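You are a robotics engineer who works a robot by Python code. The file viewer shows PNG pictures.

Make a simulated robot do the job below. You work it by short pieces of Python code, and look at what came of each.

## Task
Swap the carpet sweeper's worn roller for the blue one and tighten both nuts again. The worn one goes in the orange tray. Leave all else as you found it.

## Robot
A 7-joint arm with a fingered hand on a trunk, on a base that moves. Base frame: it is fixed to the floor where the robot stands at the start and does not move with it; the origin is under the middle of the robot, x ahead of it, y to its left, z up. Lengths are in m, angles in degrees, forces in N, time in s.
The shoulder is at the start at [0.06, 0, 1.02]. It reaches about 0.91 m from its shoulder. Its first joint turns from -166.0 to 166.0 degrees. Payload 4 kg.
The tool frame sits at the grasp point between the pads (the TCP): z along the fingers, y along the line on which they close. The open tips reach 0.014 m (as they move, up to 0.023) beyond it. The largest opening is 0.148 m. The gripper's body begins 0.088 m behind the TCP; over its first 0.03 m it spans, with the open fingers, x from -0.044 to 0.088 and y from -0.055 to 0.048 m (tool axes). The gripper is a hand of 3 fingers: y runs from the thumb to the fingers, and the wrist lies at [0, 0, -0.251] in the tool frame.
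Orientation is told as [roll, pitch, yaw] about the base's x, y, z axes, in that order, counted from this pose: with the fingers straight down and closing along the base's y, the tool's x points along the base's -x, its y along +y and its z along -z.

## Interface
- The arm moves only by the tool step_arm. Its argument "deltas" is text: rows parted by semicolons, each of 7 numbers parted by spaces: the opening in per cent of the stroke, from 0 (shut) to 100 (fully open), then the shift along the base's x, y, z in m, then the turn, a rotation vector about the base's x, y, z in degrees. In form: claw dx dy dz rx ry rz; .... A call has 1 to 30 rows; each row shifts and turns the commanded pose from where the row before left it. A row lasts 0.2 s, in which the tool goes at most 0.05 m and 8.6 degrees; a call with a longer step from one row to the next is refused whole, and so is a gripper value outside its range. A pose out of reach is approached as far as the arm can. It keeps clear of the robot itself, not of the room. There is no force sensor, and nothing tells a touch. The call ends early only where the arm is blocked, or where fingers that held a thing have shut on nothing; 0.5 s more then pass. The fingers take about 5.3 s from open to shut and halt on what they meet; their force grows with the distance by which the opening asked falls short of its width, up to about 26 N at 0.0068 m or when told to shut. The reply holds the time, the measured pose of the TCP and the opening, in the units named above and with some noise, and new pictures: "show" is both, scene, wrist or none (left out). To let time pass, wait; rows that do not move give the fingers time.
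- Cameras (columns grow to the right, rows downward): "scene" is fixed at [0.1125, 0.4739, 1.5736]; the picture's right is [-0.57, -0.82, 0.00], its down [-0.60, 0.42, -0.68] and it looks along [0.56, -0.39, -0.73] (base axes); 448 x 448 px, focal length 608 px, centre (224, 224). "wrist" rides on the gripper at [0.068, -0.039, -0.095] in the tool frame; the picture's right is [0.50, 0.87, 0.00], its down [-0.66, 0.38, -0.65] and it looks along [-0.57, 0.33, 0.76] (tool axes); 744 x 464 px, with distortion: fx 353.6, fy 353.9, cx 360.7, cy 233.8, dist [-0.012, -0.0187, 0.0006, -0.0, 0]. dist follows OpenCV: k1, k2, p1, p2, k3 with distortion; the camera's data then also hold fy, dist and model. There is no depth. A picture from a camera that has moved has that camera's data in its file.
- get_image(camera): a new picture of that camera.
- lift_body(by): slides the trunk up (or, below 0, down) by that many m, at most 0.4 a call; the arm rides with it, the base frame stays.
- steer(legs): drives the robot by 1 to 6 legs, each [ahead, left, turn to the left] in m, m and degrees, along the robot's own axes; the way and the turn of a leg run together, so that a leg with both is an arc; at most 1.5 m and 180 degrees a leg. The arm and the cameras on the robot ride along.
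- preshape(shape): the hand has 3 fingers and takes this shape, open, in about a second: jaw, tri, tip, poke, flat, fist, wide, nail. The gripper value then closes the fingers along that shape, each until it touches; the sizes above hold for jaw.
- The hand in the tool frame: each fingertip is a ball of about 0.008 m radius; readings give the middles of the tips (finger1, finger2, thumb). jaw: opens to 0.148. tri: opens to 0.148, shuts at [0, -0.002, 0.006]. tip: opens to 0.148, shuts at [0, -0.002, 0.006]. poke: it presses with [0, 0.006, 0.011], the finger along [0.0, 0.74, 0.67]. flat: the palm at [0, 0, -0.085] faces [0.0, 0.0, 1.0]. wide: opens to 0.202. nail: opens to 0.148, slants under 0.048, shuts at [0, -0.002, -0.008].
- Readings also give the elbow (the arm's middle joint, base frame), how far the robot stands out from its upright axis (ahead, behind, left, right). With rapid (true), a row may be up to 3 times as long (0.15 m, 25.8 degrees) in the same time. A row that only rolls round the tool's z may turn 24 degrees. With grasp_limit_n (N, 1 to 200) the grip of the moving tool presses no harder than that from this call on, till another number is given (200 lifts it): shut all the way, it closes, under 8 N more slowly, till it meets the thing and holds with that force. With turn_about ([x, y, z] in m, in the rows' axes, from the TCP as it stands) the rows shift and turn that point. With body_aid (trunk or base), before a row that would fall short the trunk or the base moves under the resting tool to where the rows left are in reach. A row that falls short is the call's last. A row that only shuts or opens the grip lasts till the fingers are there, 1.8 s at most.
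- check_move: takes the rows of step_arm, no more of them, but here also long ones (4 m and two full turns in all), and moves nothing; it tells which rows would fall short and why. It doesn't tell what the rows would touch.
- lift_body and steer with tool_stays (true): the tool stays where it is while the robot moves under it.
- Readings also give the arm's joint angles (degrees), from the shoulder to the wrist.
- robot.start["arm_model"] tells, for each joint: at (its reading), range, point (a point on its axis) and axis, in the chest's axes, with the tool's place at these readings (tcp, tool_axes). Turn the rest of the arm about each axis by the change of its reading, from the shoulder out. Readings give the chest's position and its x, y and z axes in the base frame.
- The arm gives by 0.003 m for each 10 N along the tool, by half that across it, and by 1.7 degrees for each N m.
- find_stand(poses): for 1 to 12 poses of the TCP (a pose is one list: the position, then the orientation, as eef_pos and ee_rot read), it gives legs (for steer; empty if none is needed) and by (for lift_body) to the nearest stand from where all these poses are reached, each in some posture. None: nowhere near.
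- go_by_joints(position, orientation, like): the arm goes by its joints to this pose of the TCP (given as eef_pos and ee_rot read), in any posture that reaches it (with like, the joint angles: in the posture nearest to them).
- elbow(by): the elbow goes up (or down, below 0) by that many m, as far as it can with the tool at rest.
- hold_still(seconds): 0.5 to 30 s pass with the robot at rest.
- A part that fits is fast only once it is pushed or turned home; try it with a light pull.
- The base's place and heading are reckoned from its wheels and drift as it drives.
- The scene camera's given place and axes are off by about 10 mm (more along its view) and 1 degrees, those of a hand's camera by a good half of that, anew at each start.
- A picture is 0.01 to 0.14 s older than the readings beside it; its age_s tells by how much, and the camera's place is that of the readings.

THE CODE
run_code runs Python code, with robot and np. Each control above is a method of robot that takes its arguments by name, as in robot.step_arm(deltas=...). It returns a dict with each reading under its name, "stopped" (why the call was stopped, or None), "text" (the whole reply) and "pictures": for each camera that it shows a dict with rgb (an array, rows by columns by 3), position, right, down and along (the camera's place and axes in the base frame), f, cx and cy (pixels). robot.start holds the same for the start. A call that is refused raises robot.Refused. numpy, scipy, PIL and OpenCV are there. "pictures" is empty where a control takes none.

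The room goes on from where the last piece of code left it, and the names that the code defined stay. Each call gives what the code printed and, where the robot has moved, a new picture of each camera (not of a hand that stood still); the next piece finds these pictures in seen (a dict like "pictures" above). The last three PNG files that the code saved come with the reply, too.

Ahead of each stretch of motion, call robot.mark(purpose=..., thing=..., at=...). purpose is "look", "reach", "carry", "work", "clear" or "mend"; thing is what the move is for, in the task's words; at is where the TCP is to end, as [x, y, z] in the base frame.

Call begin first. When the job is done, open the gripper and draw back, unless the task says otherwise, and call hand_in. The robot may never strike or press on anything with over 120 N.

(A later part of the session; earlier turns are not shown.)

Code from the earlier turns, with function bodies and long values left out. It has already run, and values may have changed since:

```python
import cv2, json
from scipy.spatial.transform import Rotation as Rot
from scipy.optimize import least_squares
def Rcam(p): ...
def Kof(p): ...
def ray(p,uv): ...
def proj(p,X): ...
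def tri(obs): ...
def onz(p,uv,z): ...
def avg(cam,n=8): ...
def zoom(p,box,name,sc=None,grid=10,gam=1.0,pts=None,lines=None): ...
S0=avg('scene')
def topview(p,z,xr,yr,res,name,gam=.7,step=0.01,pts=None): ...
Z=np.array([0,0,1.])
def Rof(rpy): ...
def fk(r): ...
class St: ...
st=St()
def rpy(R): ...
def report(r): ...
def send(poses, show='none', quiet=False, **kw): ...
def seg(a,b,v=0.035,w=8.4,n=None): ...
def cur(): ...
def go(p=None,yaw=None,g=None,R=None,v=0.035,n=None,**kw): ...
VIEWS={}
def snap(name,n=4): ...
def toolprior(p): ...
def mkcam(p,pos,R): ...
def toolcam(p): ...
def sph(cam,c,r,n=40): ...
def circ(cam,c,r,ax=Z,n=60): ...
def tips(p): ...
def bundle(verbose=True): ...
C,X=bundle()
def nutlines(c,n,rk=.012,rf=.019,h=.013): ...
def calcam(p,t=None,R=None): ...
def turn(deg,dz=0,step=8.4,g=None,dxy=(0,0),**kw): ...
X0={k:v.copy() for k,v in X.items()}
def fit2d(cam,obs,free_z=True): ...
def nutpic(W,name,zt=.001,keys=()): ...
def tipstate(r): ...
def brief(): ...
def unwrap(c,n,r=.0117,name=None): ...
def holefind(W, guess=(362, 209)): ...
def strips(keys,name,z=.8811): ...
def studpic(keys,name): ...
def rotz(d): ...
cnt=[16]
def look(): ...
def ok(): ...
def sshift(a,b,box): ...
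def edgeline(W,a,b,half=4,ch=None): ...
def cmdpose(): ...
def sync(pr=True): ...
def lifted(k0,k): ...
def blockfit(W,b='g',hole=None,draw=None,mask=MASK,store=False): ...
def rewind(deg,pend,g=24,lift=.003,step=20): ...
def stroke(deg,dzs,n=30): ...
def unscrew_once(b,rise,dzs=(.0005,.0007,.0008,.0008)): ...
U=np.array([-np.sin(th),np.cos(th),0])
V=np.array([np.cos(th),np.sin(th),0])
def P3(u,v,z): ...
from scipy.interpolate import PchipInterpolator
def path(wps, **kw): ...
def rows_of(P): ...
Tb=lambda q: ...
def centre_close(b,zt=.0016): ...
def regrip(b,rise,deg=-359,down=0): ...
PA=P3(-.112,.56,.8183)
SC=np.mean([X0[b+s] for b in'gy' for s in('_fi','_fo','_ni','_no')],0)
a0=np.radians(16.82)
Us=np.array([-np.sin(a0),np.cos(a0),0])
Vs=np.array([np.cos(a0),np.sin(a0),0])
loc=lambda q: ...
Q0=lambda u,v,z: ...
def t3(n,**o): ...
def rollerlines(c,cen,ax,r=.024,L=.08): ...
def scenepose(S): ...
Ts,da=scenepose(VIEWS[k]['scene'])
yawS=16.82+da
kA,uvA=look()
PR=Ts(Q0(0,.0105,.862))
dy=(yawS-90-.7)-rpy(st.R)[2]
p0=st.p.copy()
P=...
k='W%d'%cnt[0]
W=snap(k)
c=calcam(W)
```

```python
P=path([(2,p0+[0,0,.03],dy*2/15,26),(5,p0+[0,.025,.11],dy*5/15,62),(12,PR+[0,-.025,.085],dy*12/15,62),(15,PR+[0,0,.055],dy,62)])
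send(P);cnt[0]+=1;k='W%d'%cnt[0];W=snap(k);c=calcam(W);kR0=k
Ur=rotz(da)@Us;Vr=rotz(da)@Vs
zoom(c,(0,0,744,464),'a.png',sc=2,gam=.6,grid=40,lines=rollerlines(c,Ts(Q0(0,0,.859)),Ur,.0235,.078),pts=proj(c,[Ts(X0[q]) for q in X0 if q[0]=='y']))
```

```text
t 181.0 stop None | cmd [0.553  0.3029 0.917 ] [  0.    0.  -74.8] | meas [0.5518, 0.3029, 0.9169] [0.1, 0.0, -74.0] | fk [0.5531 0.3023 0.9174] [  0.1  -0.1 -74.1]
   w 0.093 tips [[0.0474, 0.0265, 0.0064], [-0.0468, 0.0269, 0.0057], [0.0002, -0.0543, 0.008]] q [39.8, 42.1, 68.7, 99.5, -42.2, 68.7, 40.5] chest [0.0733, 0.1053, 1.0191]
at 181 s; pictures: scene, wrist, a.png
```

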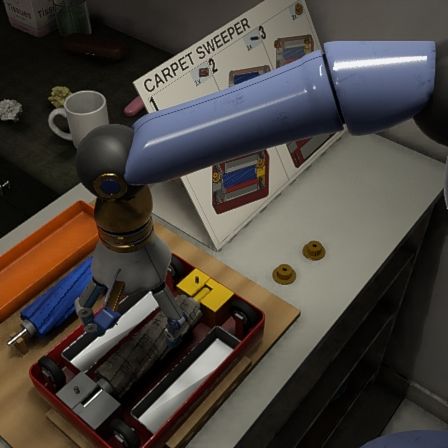

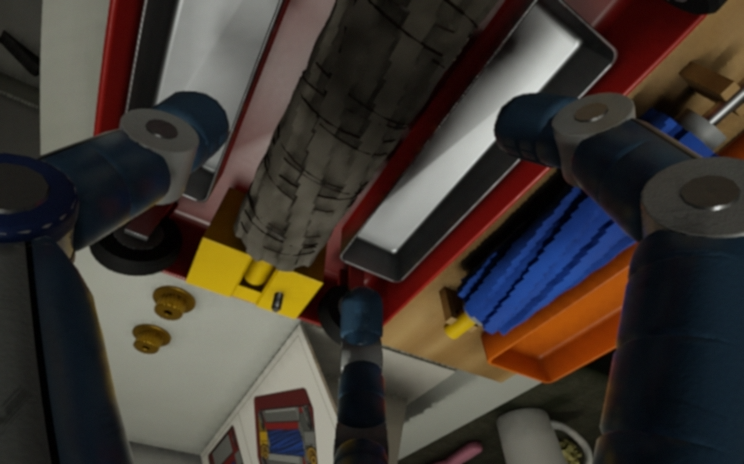

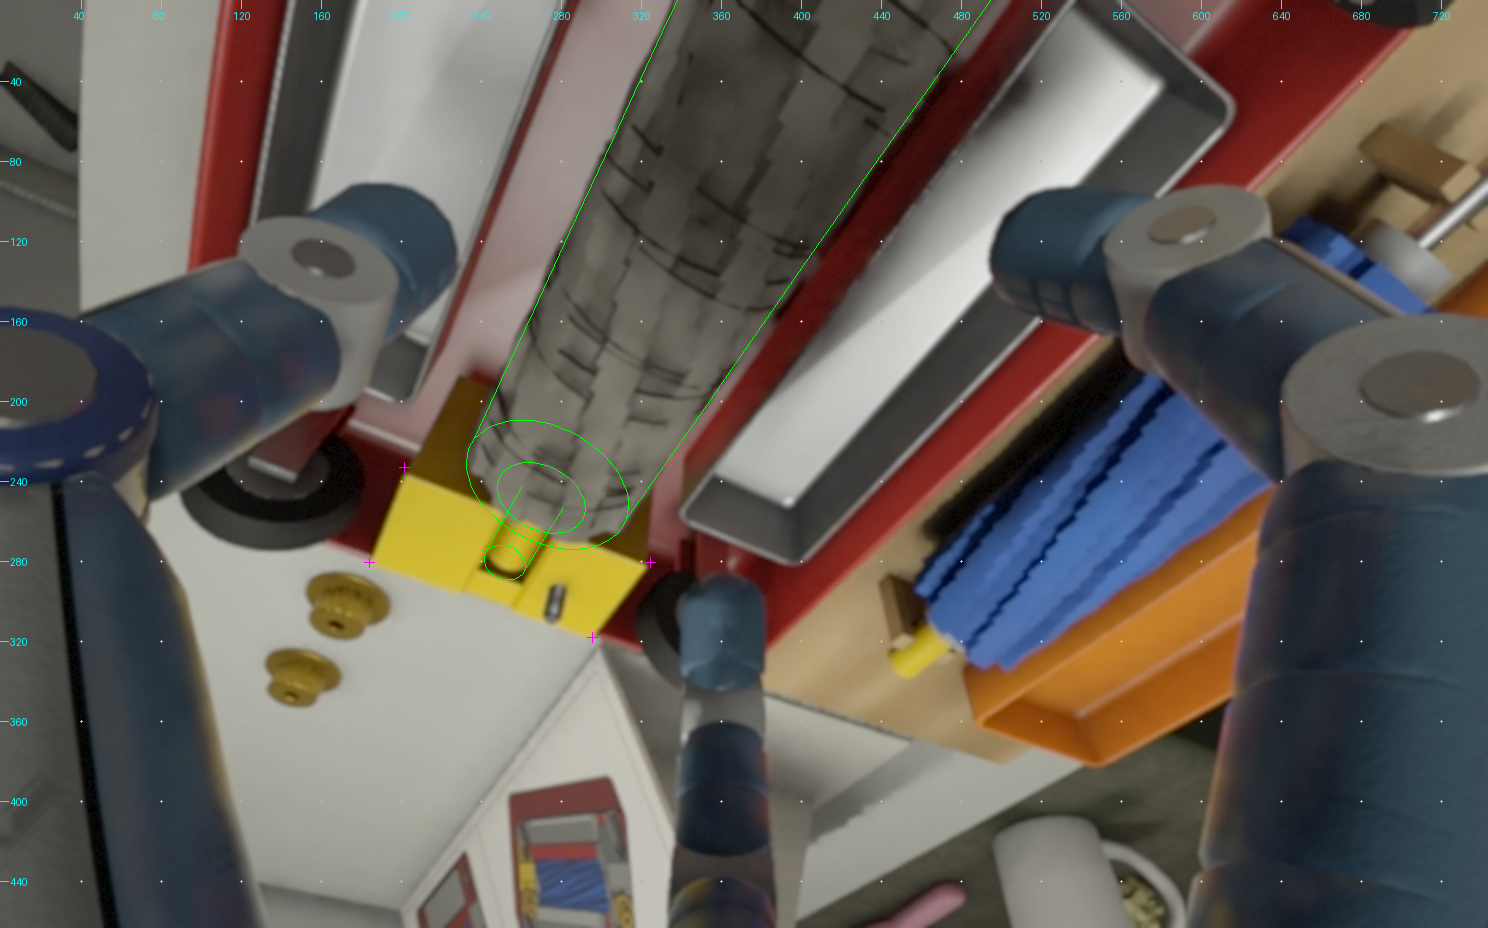

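```python
def shot():
    cnt[0]+=1;k='W%d'%cnt[0];snap(k);return k
sync()
PR[2]=.8632
send(path([(3,PR+[0,0,.012],0,59),(5,PR,0,59)]),quiet=True);brief();kR1=shot()
go(g=0,n=2,grasp_limit_n=10);brief();kR2=shot()
for kk,nm in((kR1,'a.png'),(kR2,'b.png')):
    c=calcam(VIEWS[kk]);zoom(c,(100,0,640,464),nm,sc=2,gam=.6,grid=40,lines=rollerlines(c,Ts(Q0(0,0,.859)),Ur,.0235,.078),pts=proj(c,[Ts(X0[q]) for q in X0 if q[0]=='y']))
```

```text
sync [ 0.2 -0.1  0.4]
yaw -75 (-73.9) z 0.8632 err [-0.2 -0.5 -0.9] w 0.0874 rad [51.8 50.8 51.8] ang [0. 0. 0.] z [6.8 5.7 5.2] j3,j7 64.2 43.9
t 188.0 stop None | cmd [0.553  0.3029 0.8632] [  0.    0.  -74.8] | meas [0.5549, 0.3048, 0.8617] [0.1, 0.0, -73.9] | fk [0.5548 0.3048 0.8621] [  0.1  -0.  -73.8]
   w 0.0463 tips [[0.0055, 0.0146, 0.0074], [-0.0228, 0.0158, 0.0032], [0.0003, -0.0411, 0.0059]] q [37.2, 46.5, 64.2, 102.6, -47.4, 62.6, 43.8] chest [0.0739, 0.1058, 1.019]
yaw -75 (-73.9) z 0.8632 err [ 1.8  1.9 -1.3] w 0.0463 rad [15.6 27.7 41.1] ang [39. -5.  0.] z [7.4 3.2 5.9] j3,j7 64.2 43.8
at 188 s; pictures: scene, wrist, a.png, b.png
```

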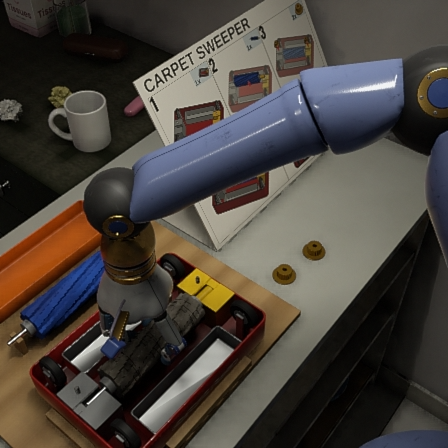

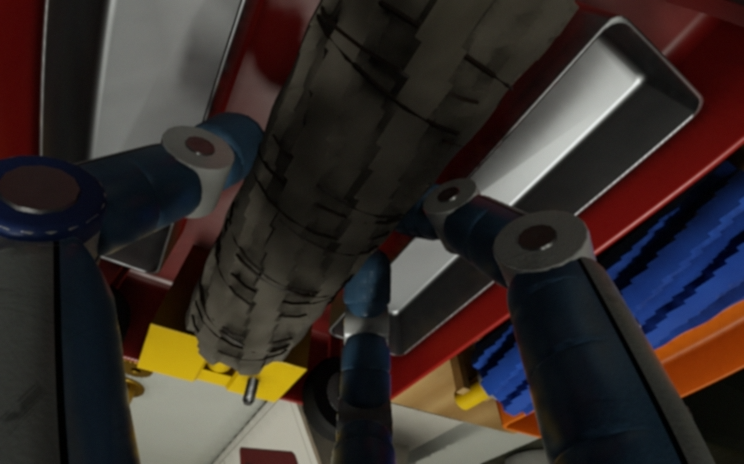

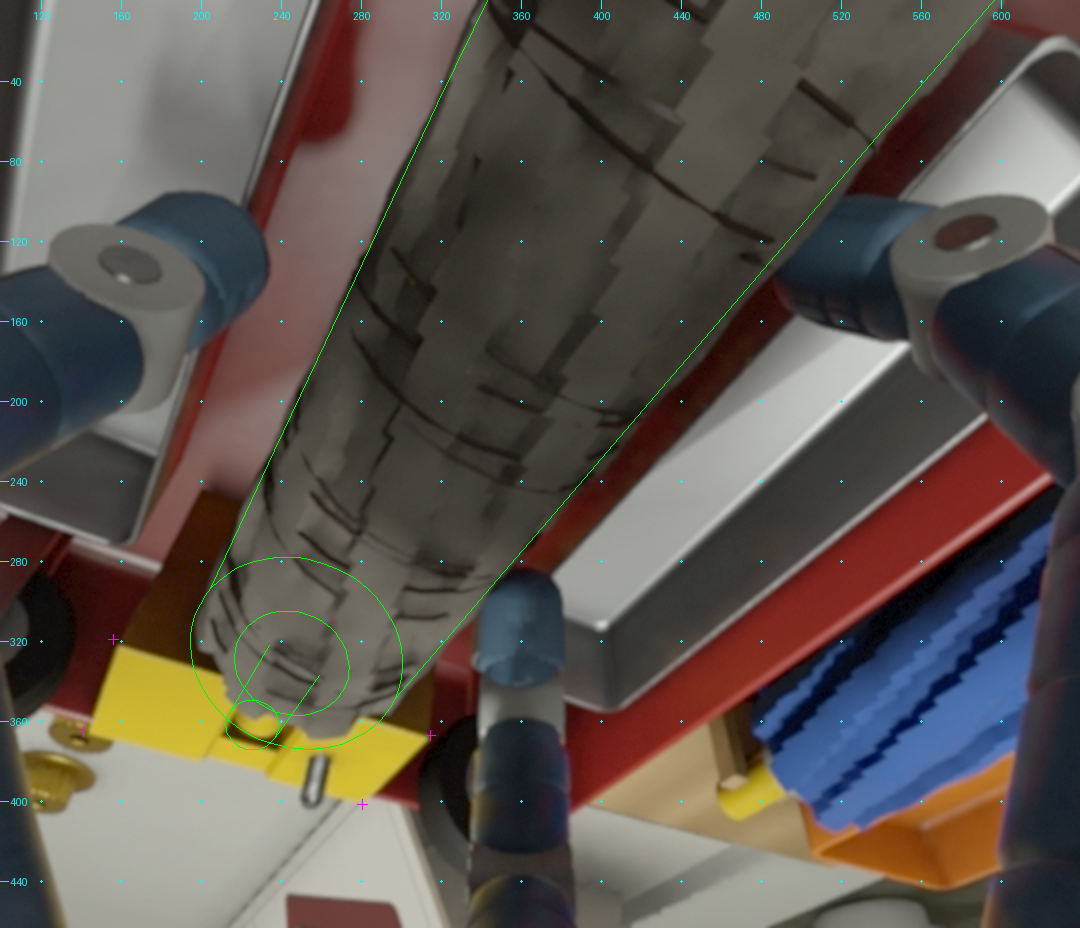

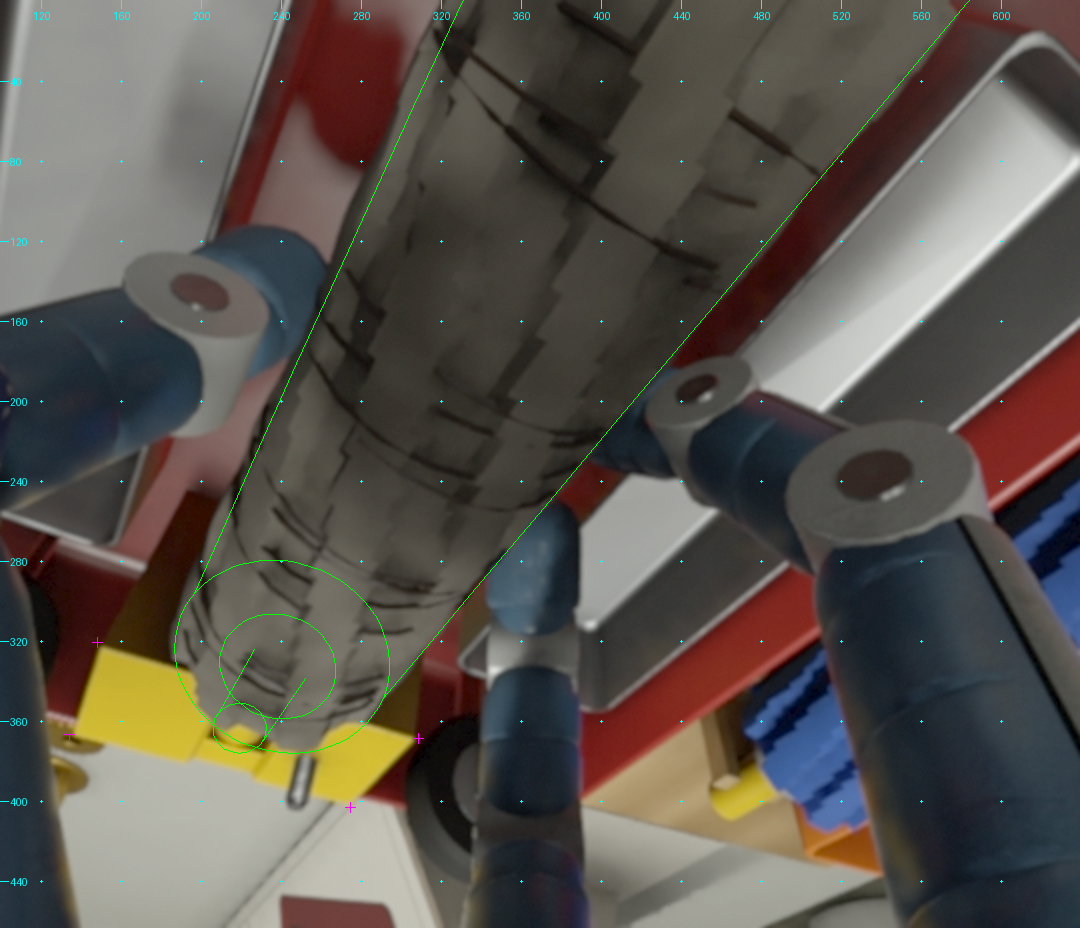

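```python
print(sshift(VIEWS[kR0]['scene'],VIEWS[kR2]['scene'],(125,400,175,444)),sshift(VIEWS[kR0]['scene'],VIEWS[kR2]['scene'],(225,320,265,350)))
sync()
robot.mark(purpose='carry',thing='worn roller',at=[0.795,0.375,0.845])
p0=np.array([.5555,.3042,st.p[2]])
send([(0,p0+[0,0,dz],st.R) for dz in(.001,.004,.008,.013)]);kR3=shot()
print(sshift(VIEWS[kR0]['scene'],VIEWS[kR3]['scene'],(125,400,175,444)),sshift(VIEWS[kR0]['scene'],VIEWS[kR3]['scene'],(225,320,265,350)))
c=calcam(VIEWS[kR3]);zoom(c,(100,0,640,464),'a.png',sc=2,gam=.6,grid=40,lines=rollerlines(c,Ts(Q0(0,0,.872)),Ur,.0235,.078),pts=proj(c,[Ts(X0[q]) for q in X0 if q[0]=='y']))
def scam(k):
    cs=dict(C['S']);cs['rgb']=VIEWS[k]['scene']['rgb'];return cs
zoom(scam(kR3),(40,250,250,448),'b.png',gam=.6)
```

```text
[0.69 0.17 0.99] [ 0.58 -0.    0.99]
   sync [ 0.2 -0.4 -0.5]
t 189.3 stop None | cmd [0.5555 0.3042 0.8757] [  0.    0.  -74.8] | meas [0.5556, 0.3038, 0.8751] [0.1, 0.1, -73.8] | fk [0.5555 0.3056 0.8749] [  0.    0.1 -73.6]
   w 0.0478 tips [[0.0058, 0.013, 0.0068], [-0.0234, 0.0133, 0.0034], [-0.0001, -0.0441, 0.0053]] q [37.4, 45.6, 65.0, 101.5, -46.0, 64.1, 42.6] chest [0.0735, 0.1054, 1.019]
[0.73 0.18 0.99] [0.62 0.02 0.99]
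at 189 s; pictures: scene, wrist, a.png, b.png
```

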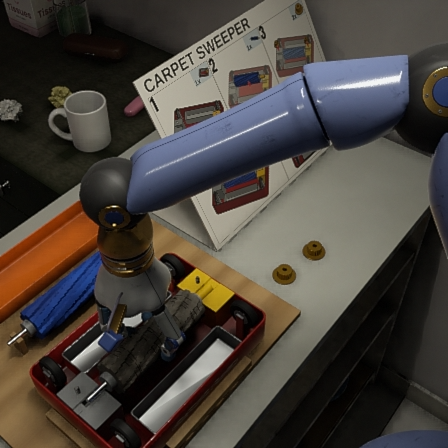

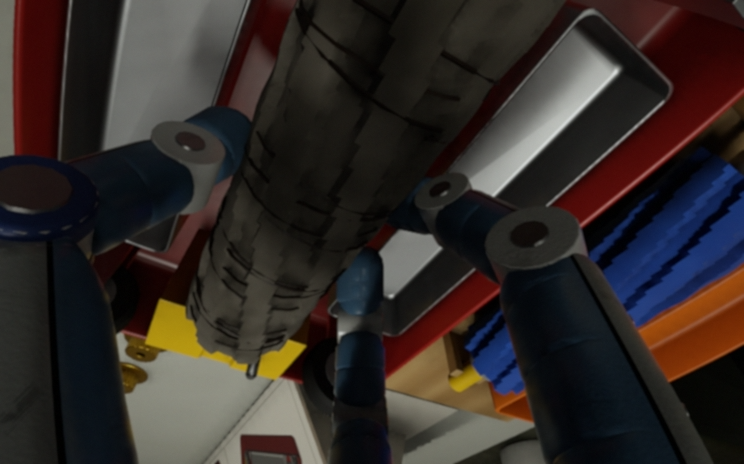

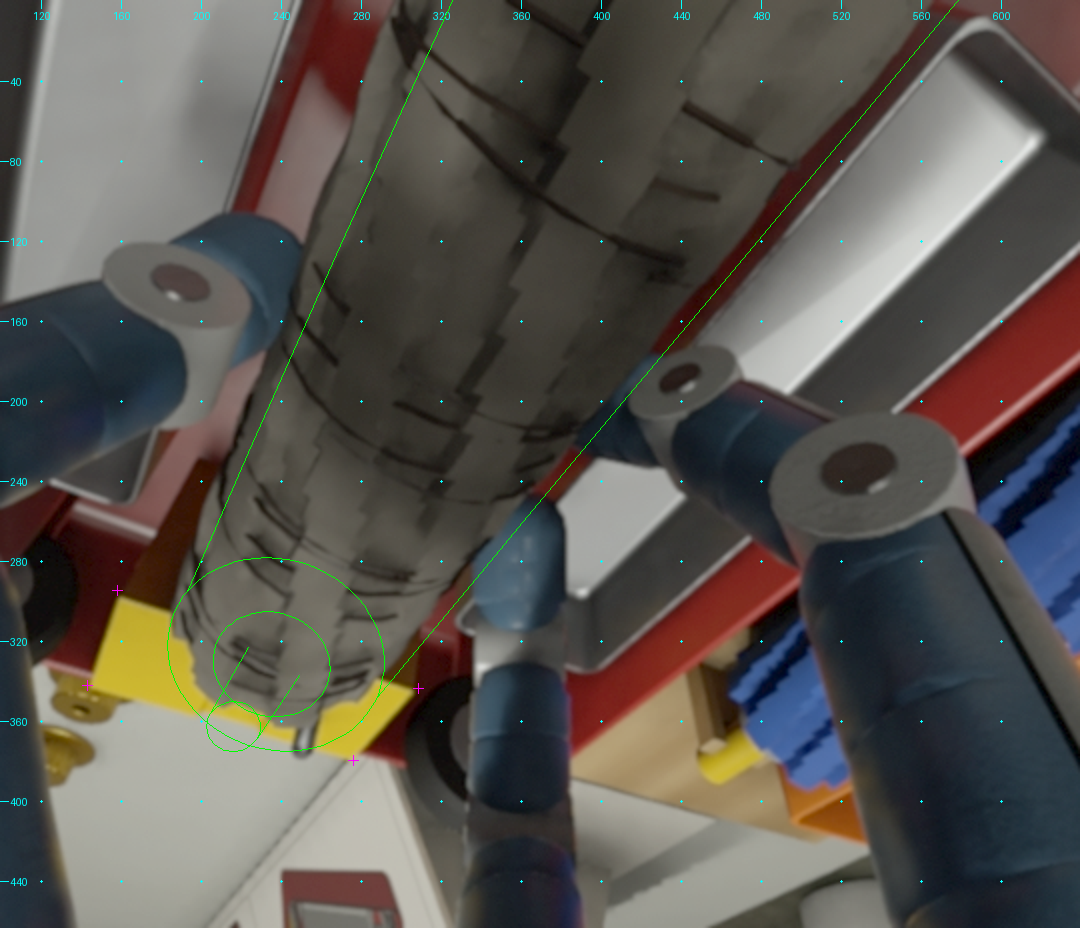

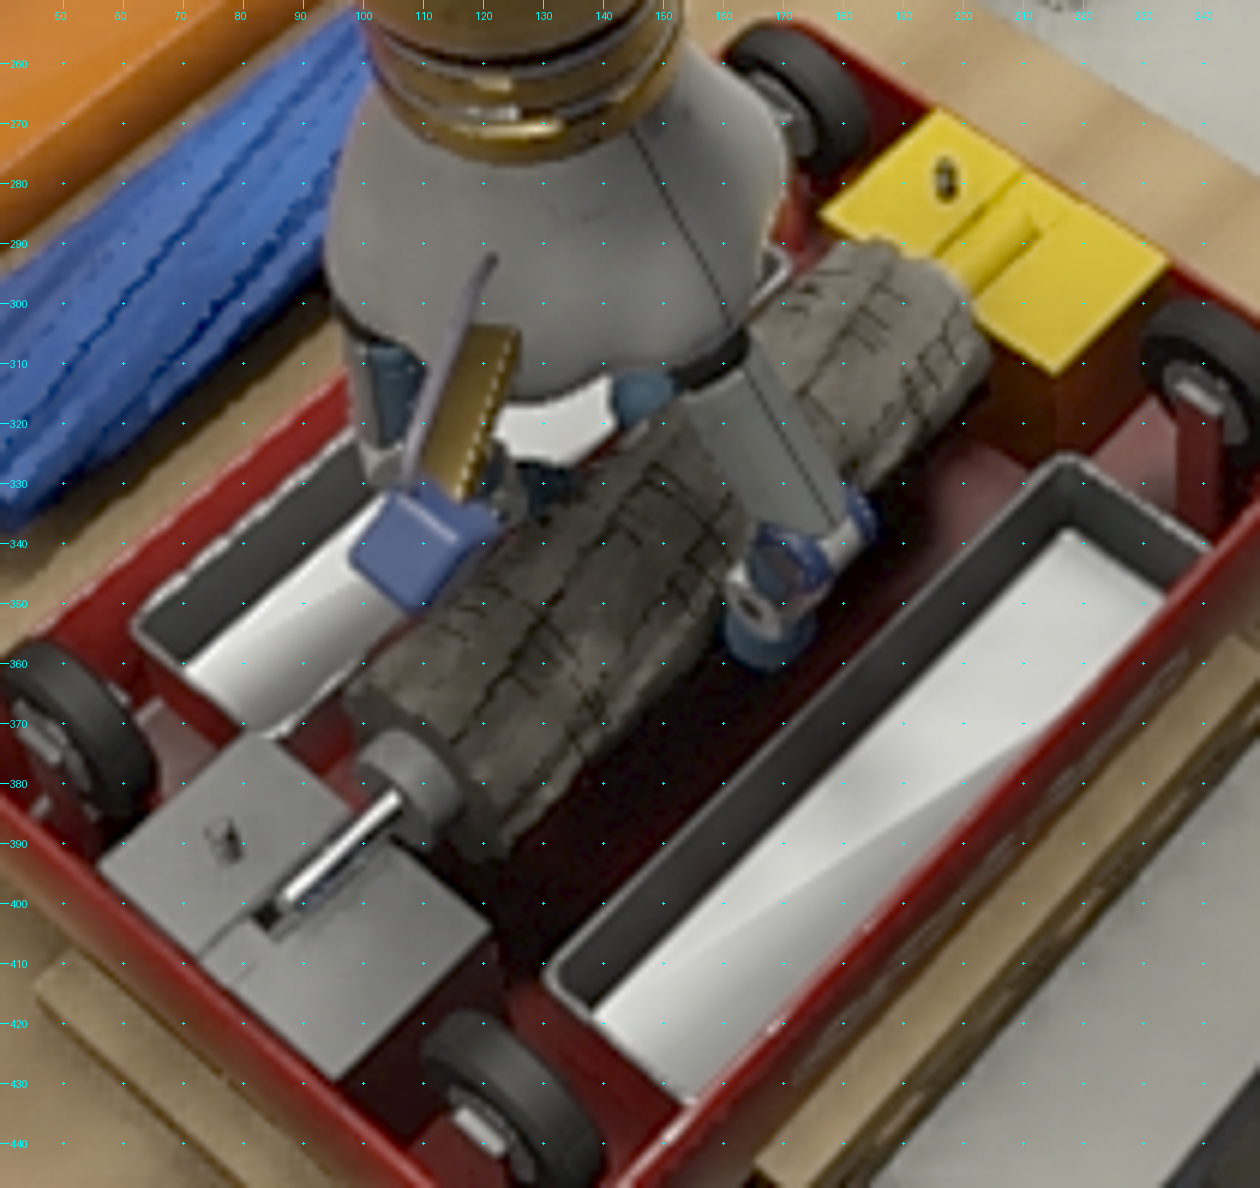

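```python
d=sshift(S0,VIEWS[kA]['scene'],(60,195,122,240));print(d)
dT=onz(C['S'],np.array([96,211])+d[:2],.839)-onz(C['S'],(96,211),.839);print(dT)
TR=np.mean([[0.7141,0.4965,0.8381],[0.7899,0.5182,0.8386],[0.7897,0.2324,0.8386],[0.865,0.256,0.8397]],0)+dT;print(TR)
aT=np.radians(15.6);Ut=np.array([-np.sin(aT),np.cos(aT),0]);Vt=np.array([np.cos(aT),np.sin(aT),0])
tilt=lambda a:Rot.from_rotvec(-Ut*np.radians(a)).as_matrix()
Rv=st.R.copy();R22=tilt(22)@Rv;print(R22[:,2])
rin=np.array([0,-.0155,.004])
pT=TR*[1,1,0]+Vt*.011+.840*Z-R22@rin;print(pT)
def path2(wps):
    t=[0]+[w[0] for w in wps];Pp=PchipInterpolator(t,[st.p]+[np.array(w[1],float) for w in wps])
    from scipy.spatial.transform import Slerp
    sl=Slerp(t,Rot.from_matrix([st.R]+[w[2] for w in wps]))
    return [(next(w[3] for w in wps if w[0]>=i),Pp(i),sl(i).as_matrix()) for i in range(1,t[-1]+1)]
p0=st.p.copy()
wp=[(2,p0+[0,0,.014],Rv,0),(5,p0+[0,0,.05],Rv,0),(13,pT-Vt*.03+[0,0,.085],tilt(20)@Rv,0),(16,pT+[0,0,.05],R22,0)]
print(robot.check_move(deltas=rows_of(path2(wp+[(20,pT,R22,0)])))['text'])
```

```text
[ 0.16 -1.05  0.99]
[ 0.0021 -0.0013  0.    ]
[0.7917 0.3745 0.8387]
[ 0.3608  0.1007 -0.9272]
[0.8148 0.3808 0.8495]
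every row is in reach
fingertips at the last pose, as now bent (base frame): [[0.826, 0.391, 0.847], [0.834, 0.362, 0.851], [0.777, 0.37, 0.827]]
at 189 s; pictures: scene, wrist
```

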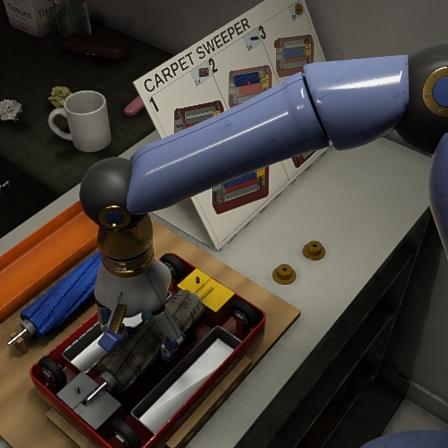

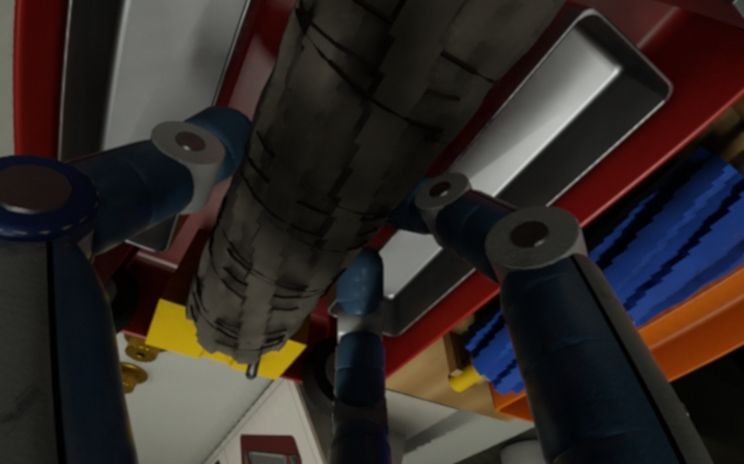

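```python
P=path2(wp)
send(P[:5]);kR4=shot()
print(sshift(VIEWS[kR3],VIEWS[kR4],(260,160,380,300)))
T=np.array(st.r['fingertips'])
if T[2,1]<-.04 and T[:2,1].min()>.01:
    send(P[5:]);kR5=shot()
    for kk,nm in((kR5,'a.png'),):
        c=calcam(VIEWS[kk]);t,R=c['tool'];tr=[TR+su*.137*Ut+sv*.0395*Vt for su,sv in((1,1),(1,-1),(-1,-1),(-1,1),(1,1))]
        trl=np.concatenate([np.linspace(tr[i],tr[i+1],12) for i in range(4)]);trl=trl[((trl-c['position'])@c['along'])>.08]
        zoom(c,(0,0,744,464),nm,sc=2,gam=.6,grid=40,lines=rollerlines(c,t+R@rin,R[:,0],.0235,.078),pts=proj(c,trl))
    cs=scam(kR5);zoom(cs,(0,130,200,360),'b.png',gam=.6,lines=rollerlines(cs,t+R@rin,R[:,0],.0235,.078),pts=proj(cs,tr))
cs=scam(kR4);t,R=calcam(VIEWS[kR4])['tool'];zoom(cs,(40,240,250,440),'c.png',gam=.6,lines=rollerlines(cs,t+R@rin,R[:,0],.0235,.078))
```

```text
t 190.6 stop None | cmd [0.5555 0.3042 0.9257] [  0.    0.  -74.8] | meas [0.5559, 0.3051, 0.9252] [0.1, -0.2, -74.1] | fk [0.5562 0.3057 0.9254] [  0.1  -0.1 -74. ]
   w 0.0495 tips [[0.0044, 0.0105, 0.0064], [-0.025, 0.0114, 0.0015], [0.0003, -0.0459, 0.006]] q [39.3, 42.2, 69.2, 97.9, -42.0, 70.2, 40.2] chest [0.0733, 0.1054, 1.019]
[-6.3   0.94  0.92]
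t 193.3 stop None | cmd [0.8148 0.3808 0.8995] [ 22.    0.2 -74.8] | meas [0.8158, 0.3803, 0.8986] [21.8, -0.5, -74.3] | fk [0.8163 0.3804 0.8983] [ 21.8  -0.4 -74.3]
   w 0.0494 tips [[0.0044, 0.0105, 0.0064], [-0.025, 0.0114, 0.0015], [0.0003, -0.0459, 0.006]] q [9.0, 69.1, 54.4, 36.9, -57.9, 67.4, 22.1] chest [0.0737, 0.1047, 1.0204]
at 193 s; pictures: scene, wrist, a.png, b.png, c.png
```

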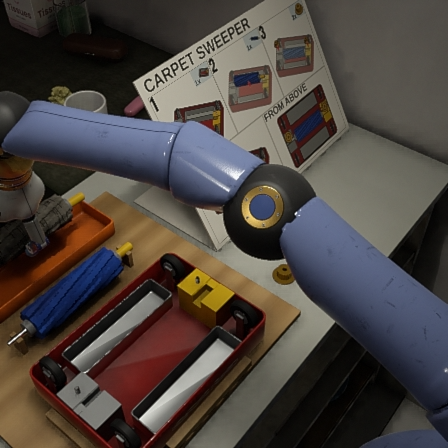

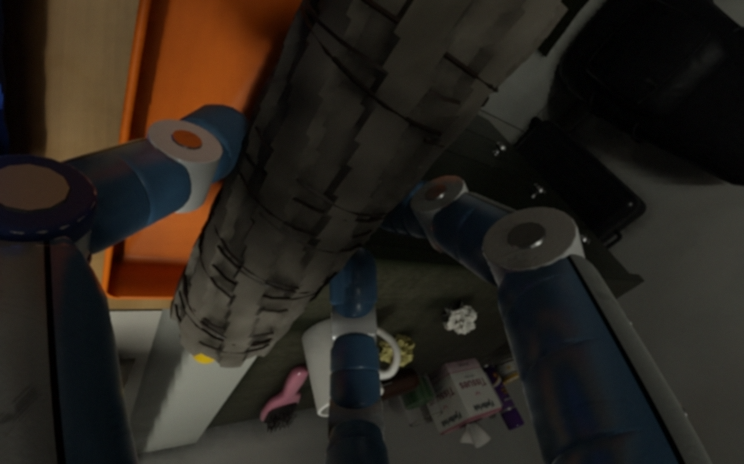

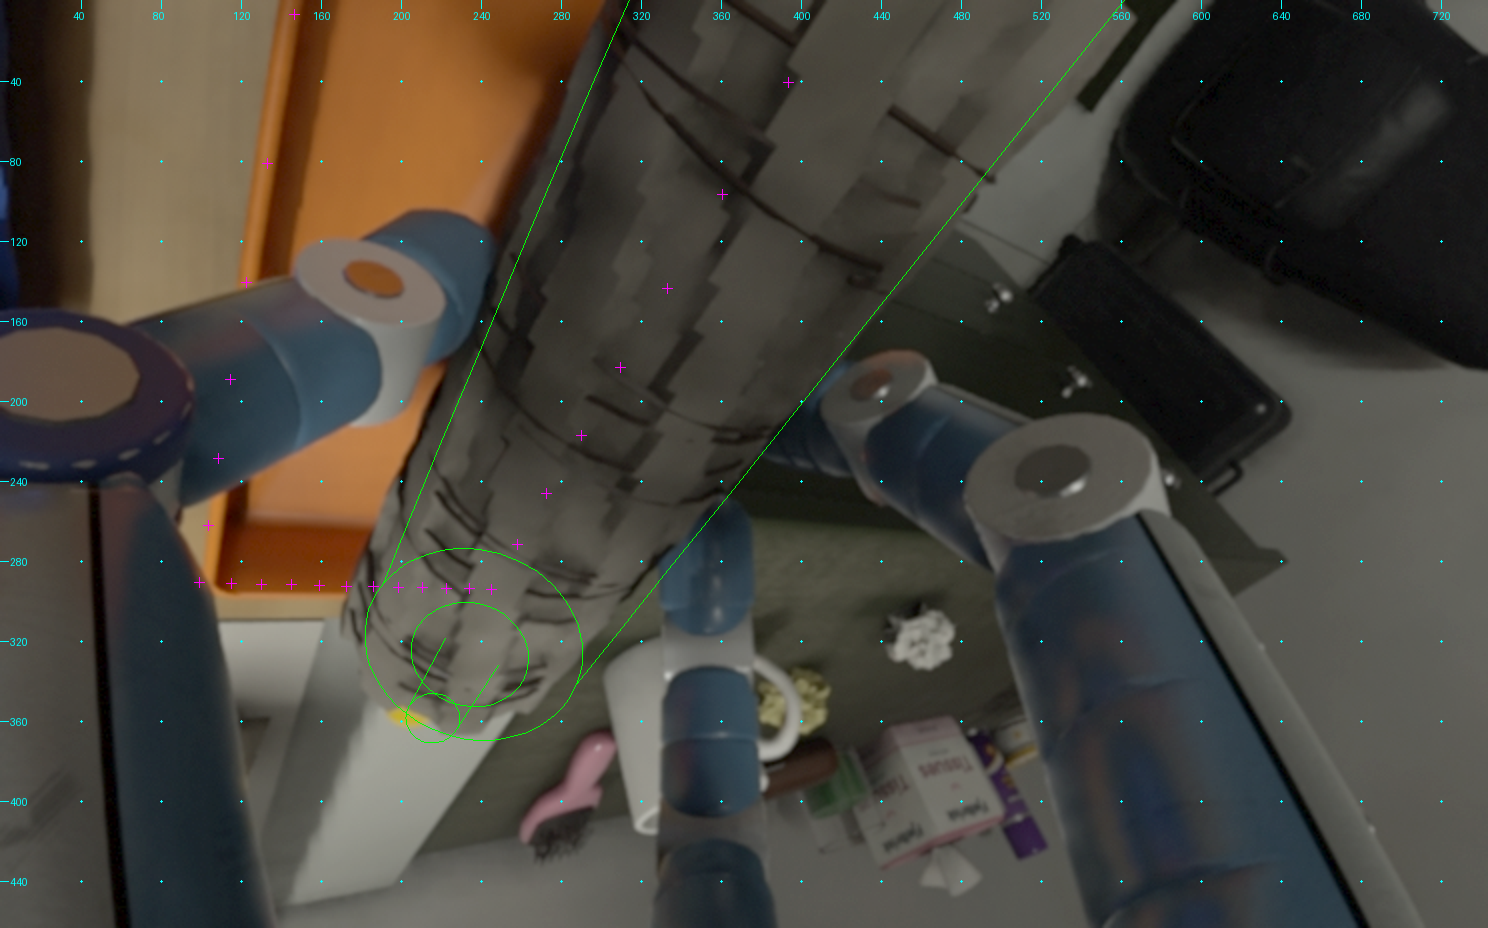

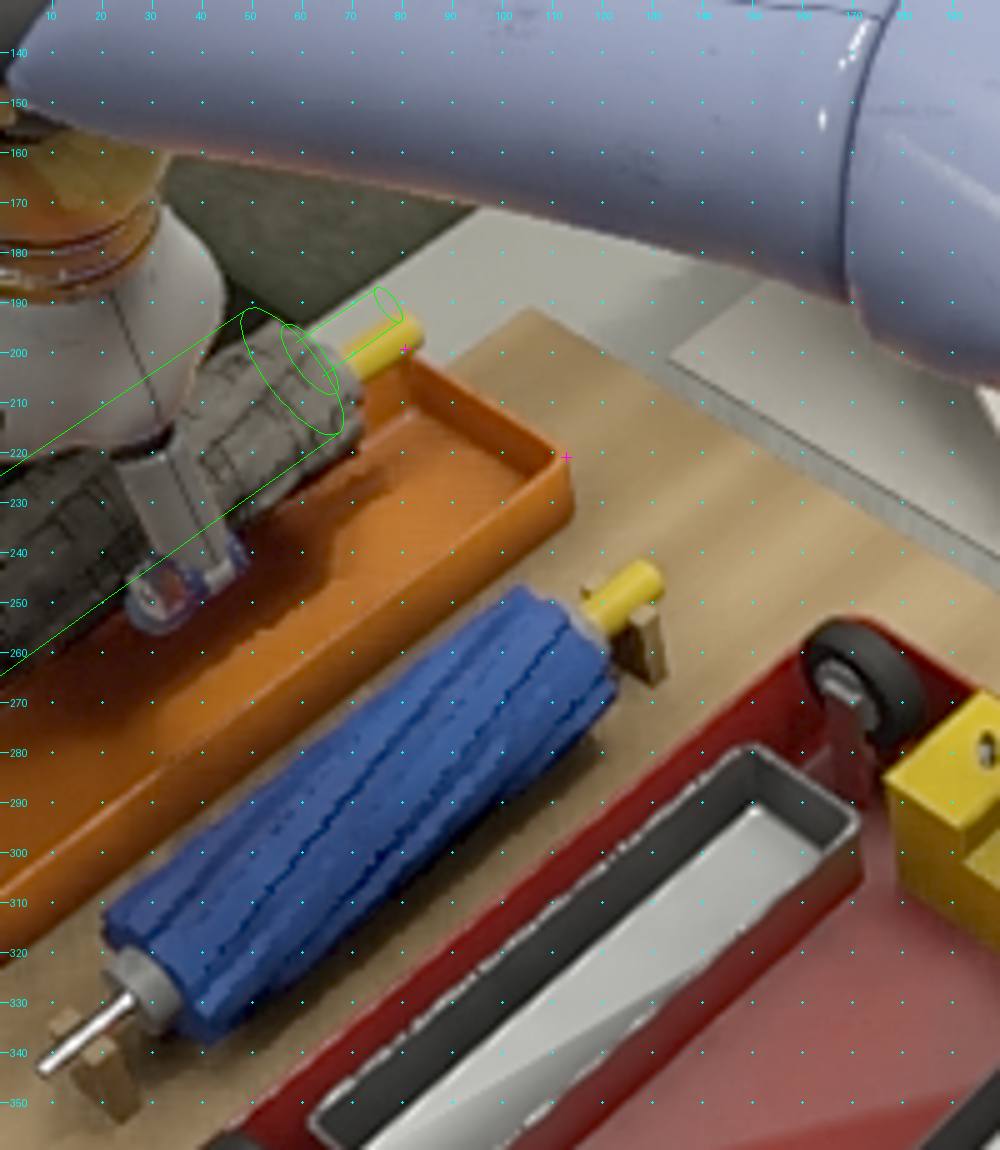

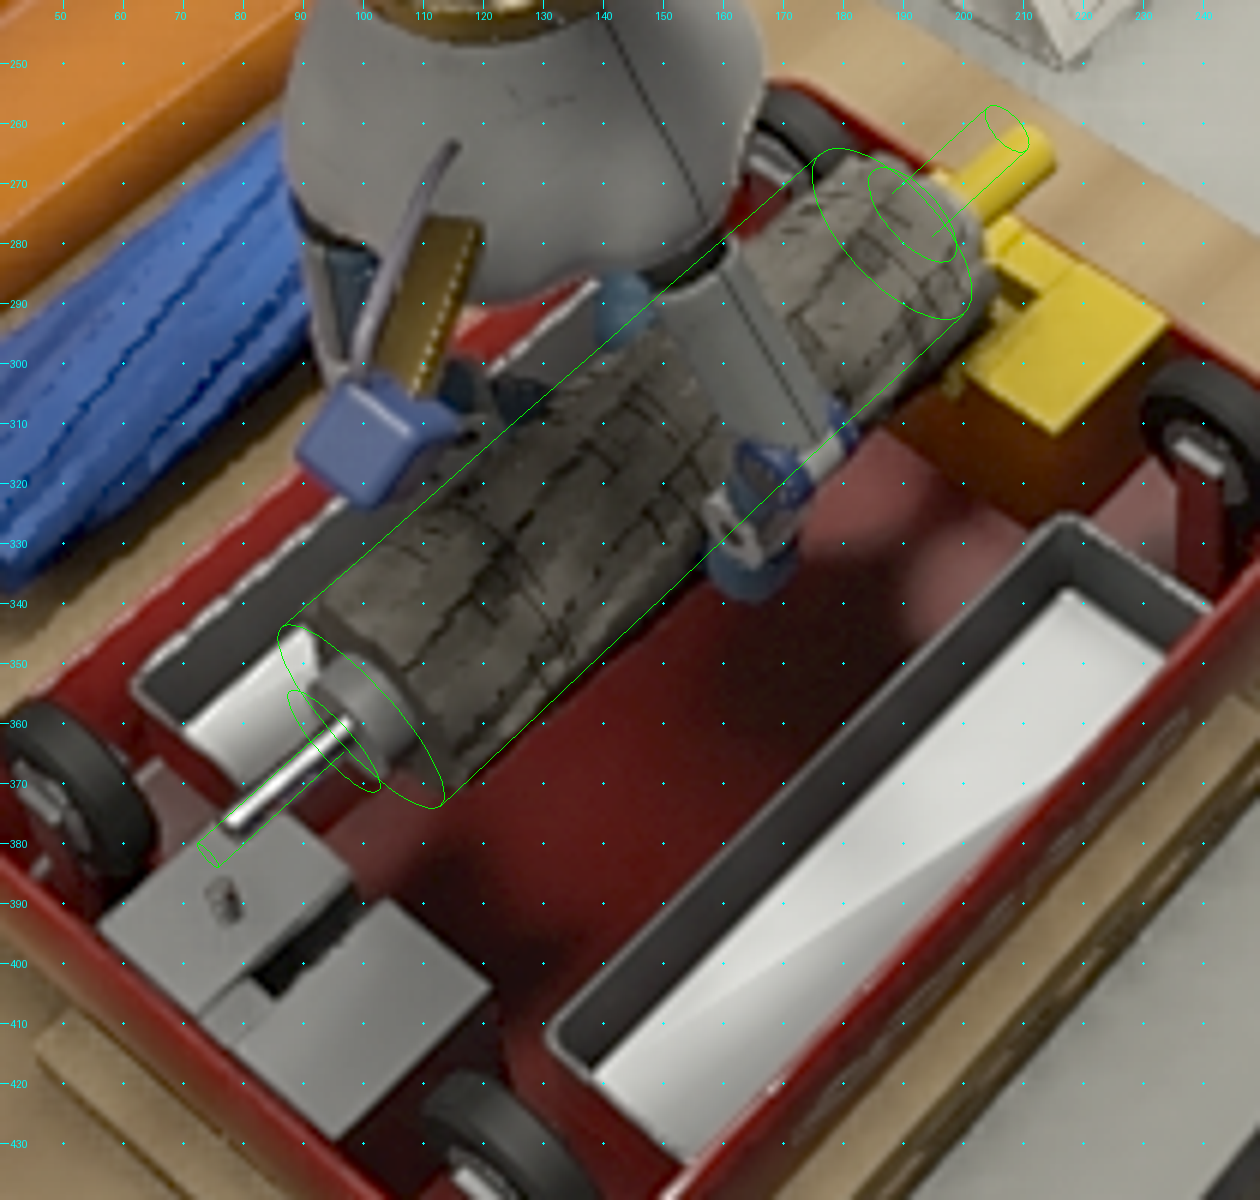

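```python
def fitroller(obs,x0=(0,-.0155,.004,0,0),sig=(.01,.004,.004,.1,.1)):
    # obs: (cam, tool t, tool R, position along the axis, uv, sigma)
    def pose(x):
        a=np.array([1,x[3],x[4]]);return np.array(x[:3]),a/np.linalg.norm(a)
    def rs(x):
        cen,a=pose(x);o=[]
        for cam,t,R,s_,uv,sg in obs:o+=list((proj(cam,t+R@(cen+a*s_))[0]-uv)/sg)
        return np.r_[o,(x-np.array(x0))/sig]
    s=least_squares(rs,np.array(x0,float),x_scale=.001);print(s.x,s.fun.round(1),'sd',np.sqrt(np.diag(np.linalg.inv(s.jac.T@s.jac))));return pose(s.x)
c4,c5=calcam(VIEWS[kR4]),calcam(VIEWS[kR5])
cen,ax=fitroller([(C['S'],*c4['tool'],-.116,(212.3,263.7),.7),(C['S'],*c4['tool'],.116,(77.9,377.6),.7),(C['S'],*c5['tool'],-.116,(81.7,195.7),.8),(c5,*c5['tool'],-.116,(203,352),2)],x0=(0,-.0175,.005,0,0),sig=(.01,.001,.003,.1,.1))
t,R=c5['tool'];aw=R@ax;print('axis in world',aw,Ut)
corr=Rot.align_vectors([Ut],[aw])[0];print(corr.as_rotvec(degrees=True))
Rn=corr.as_matrix()@st.R;Ract=corr.as_matrix()@R
sync()
pT=TR*[1,1,0]+Vt*.0115-Ut*.001+.840*Z-Ract@cen+(st.p-t);print(pT,'tips',[(np.round([(q-TR)@Vt,q[2]],4)) for q in (pT-(st.p-t)+np.array(st.r['fingertips'])@Ract.T)])
P=path2([(3,pT+[0,0,.022],Rn,0),(7,pT,Rn,0)]);print(robot.check_move(deltas=rows_of(P))['text'])
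send(P);kR6=shot()
c=calcam(VIEWS[kR6]);t,R=c['tool'];cs=scam(kR6);zoom(cs,(0,160,160,340),'b.png',gam=.6,lines=rollerlines(cs,t+R@cen,R@ax,.0235,.078),pts=proj(cs,tr))
```

```text
[-0.0045 -0.0186  0.0054  0.0332 -0.023 ] [ 0.9  0.3 -0.9  0.3 -0.1 -2.7  0.2 -0.9 -0.4 -1.1  0.1  0.3 -0.2] sd [0.0008 0.0008 0.0016 0.0072 0.0113]
axis in world [-0.2489  0.9682  0.0258] [-0.2689  0.9632  0.    ]
[-1.4258 -0.3981  1.1853]
[0.8151 0.3861 0.853 ] tips [array([0.0386, 0.8496]), array([0.0383, 0.8555]), array([-0.0137,  0.8291])]
every row is in reach
fingertips at the last pose, as now bent (base frame): [[0.826, 0.394, 0.852], [0.833, 0.366, 0.855], [0.777, 0.374, 0.83]]
t 194.9 stop None | cmd [0.8151 0.3861 0.853 ] [ 22.   -1.3 -73.6] | meas [0.814, 0.387, 0.8534] [22.0, -1.4, -73.0] | fk [0.8144 0.3864 0.8536] [ 22.   -1.4 -73. ]
   w 0.0491 tips [[0.0048, 0.0105, 0.0071], [-0.026, 0.0117, 0.004], [0.0003, -0.0459, 0.006]] q [9.8, 72.0, 54.7, 40.9, -61.8, 63.0, 24.4] chest [0.0725, 0.105, 1.02]
at 195 s; pictures: scene, wrist, b.png
```

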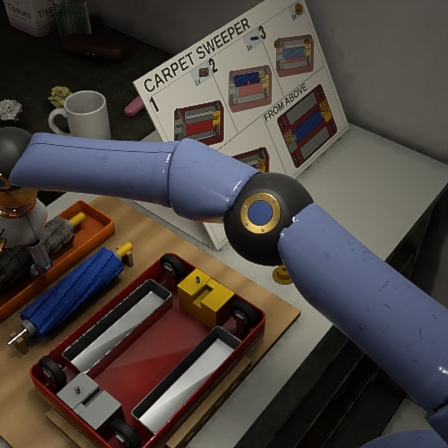

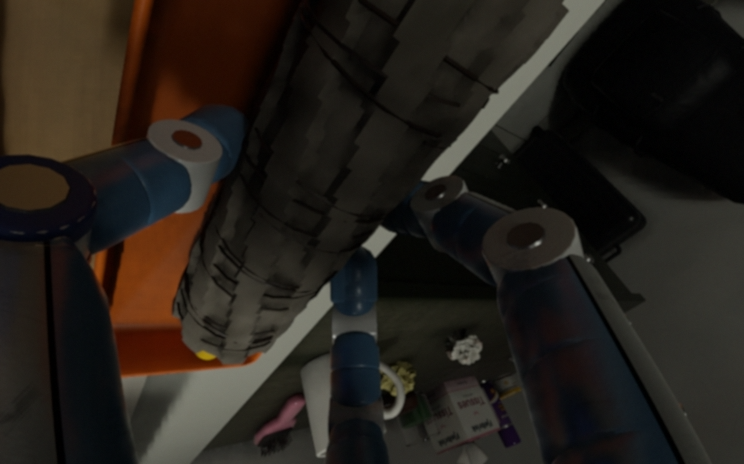

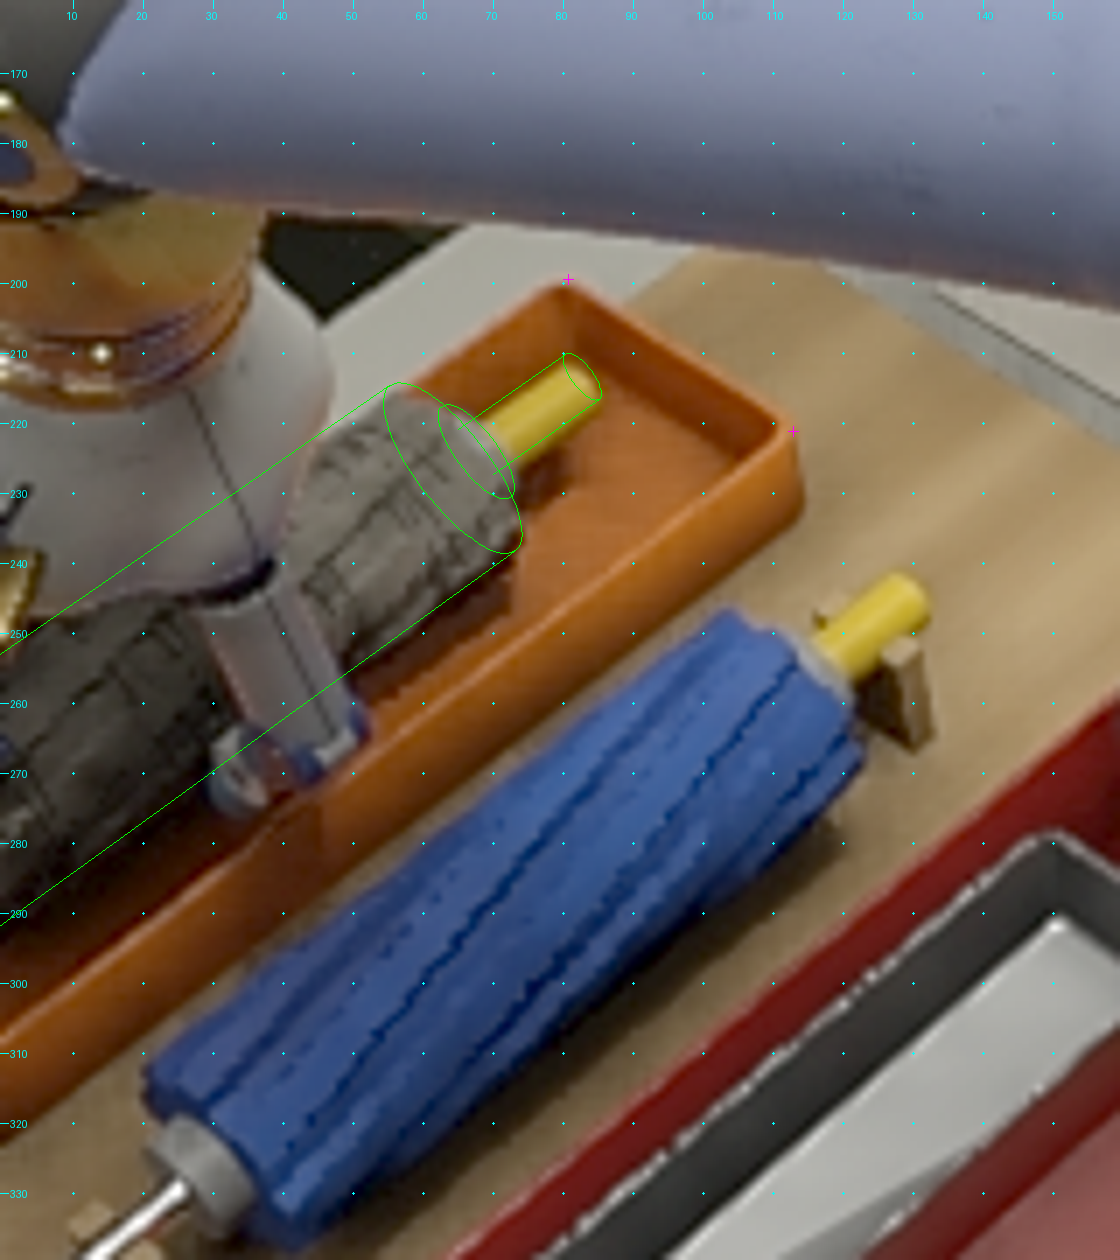

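```python
go(st.p-[0,0,.003],n=1,quiet=True)
robot.mark(purpose='clear',thing='worn roller',at=list(st.p+[-.02,-.005,.06]))
go(g=56,n=2);kR7=shot()
cs=scam(kR7);zoom(cs,(0,180,160,360),'b.png',gam=.6)
print(sshift(S0,VIEWS[kR7]['scene'],(4,312,50,358)),sshift(S0,VIEWS[kR7]['scene'],(100,238,138,275)))
```

```text
t 200.9 stop None | cmd [0.8151 0.3861 0.85  ] [ 22.   -1.3 -73.6] | meas [0.8119, 0.3843, 0.8539] [21.1, -1.4, -73.1] | fk [0.8124 0.3848 0.8554] [ 21.2  -1.3 -73. ]
   w 0.0922 tips [[0.0433, 0.0244, 0.0063], [-0.0419, 0.0235, 0.0058], [0.0001, -0.0666, 0.0061]] q [9.5, 72.2, 54.9, 39.7, -61.2, 64.3, 23.5] chest [0.072, 0.1048, 1.02]
[-0.41 -1.84  0.84] [-0.27 -0.96  0.92]
at 202 s; pictures: scene, wrist, b.png
```

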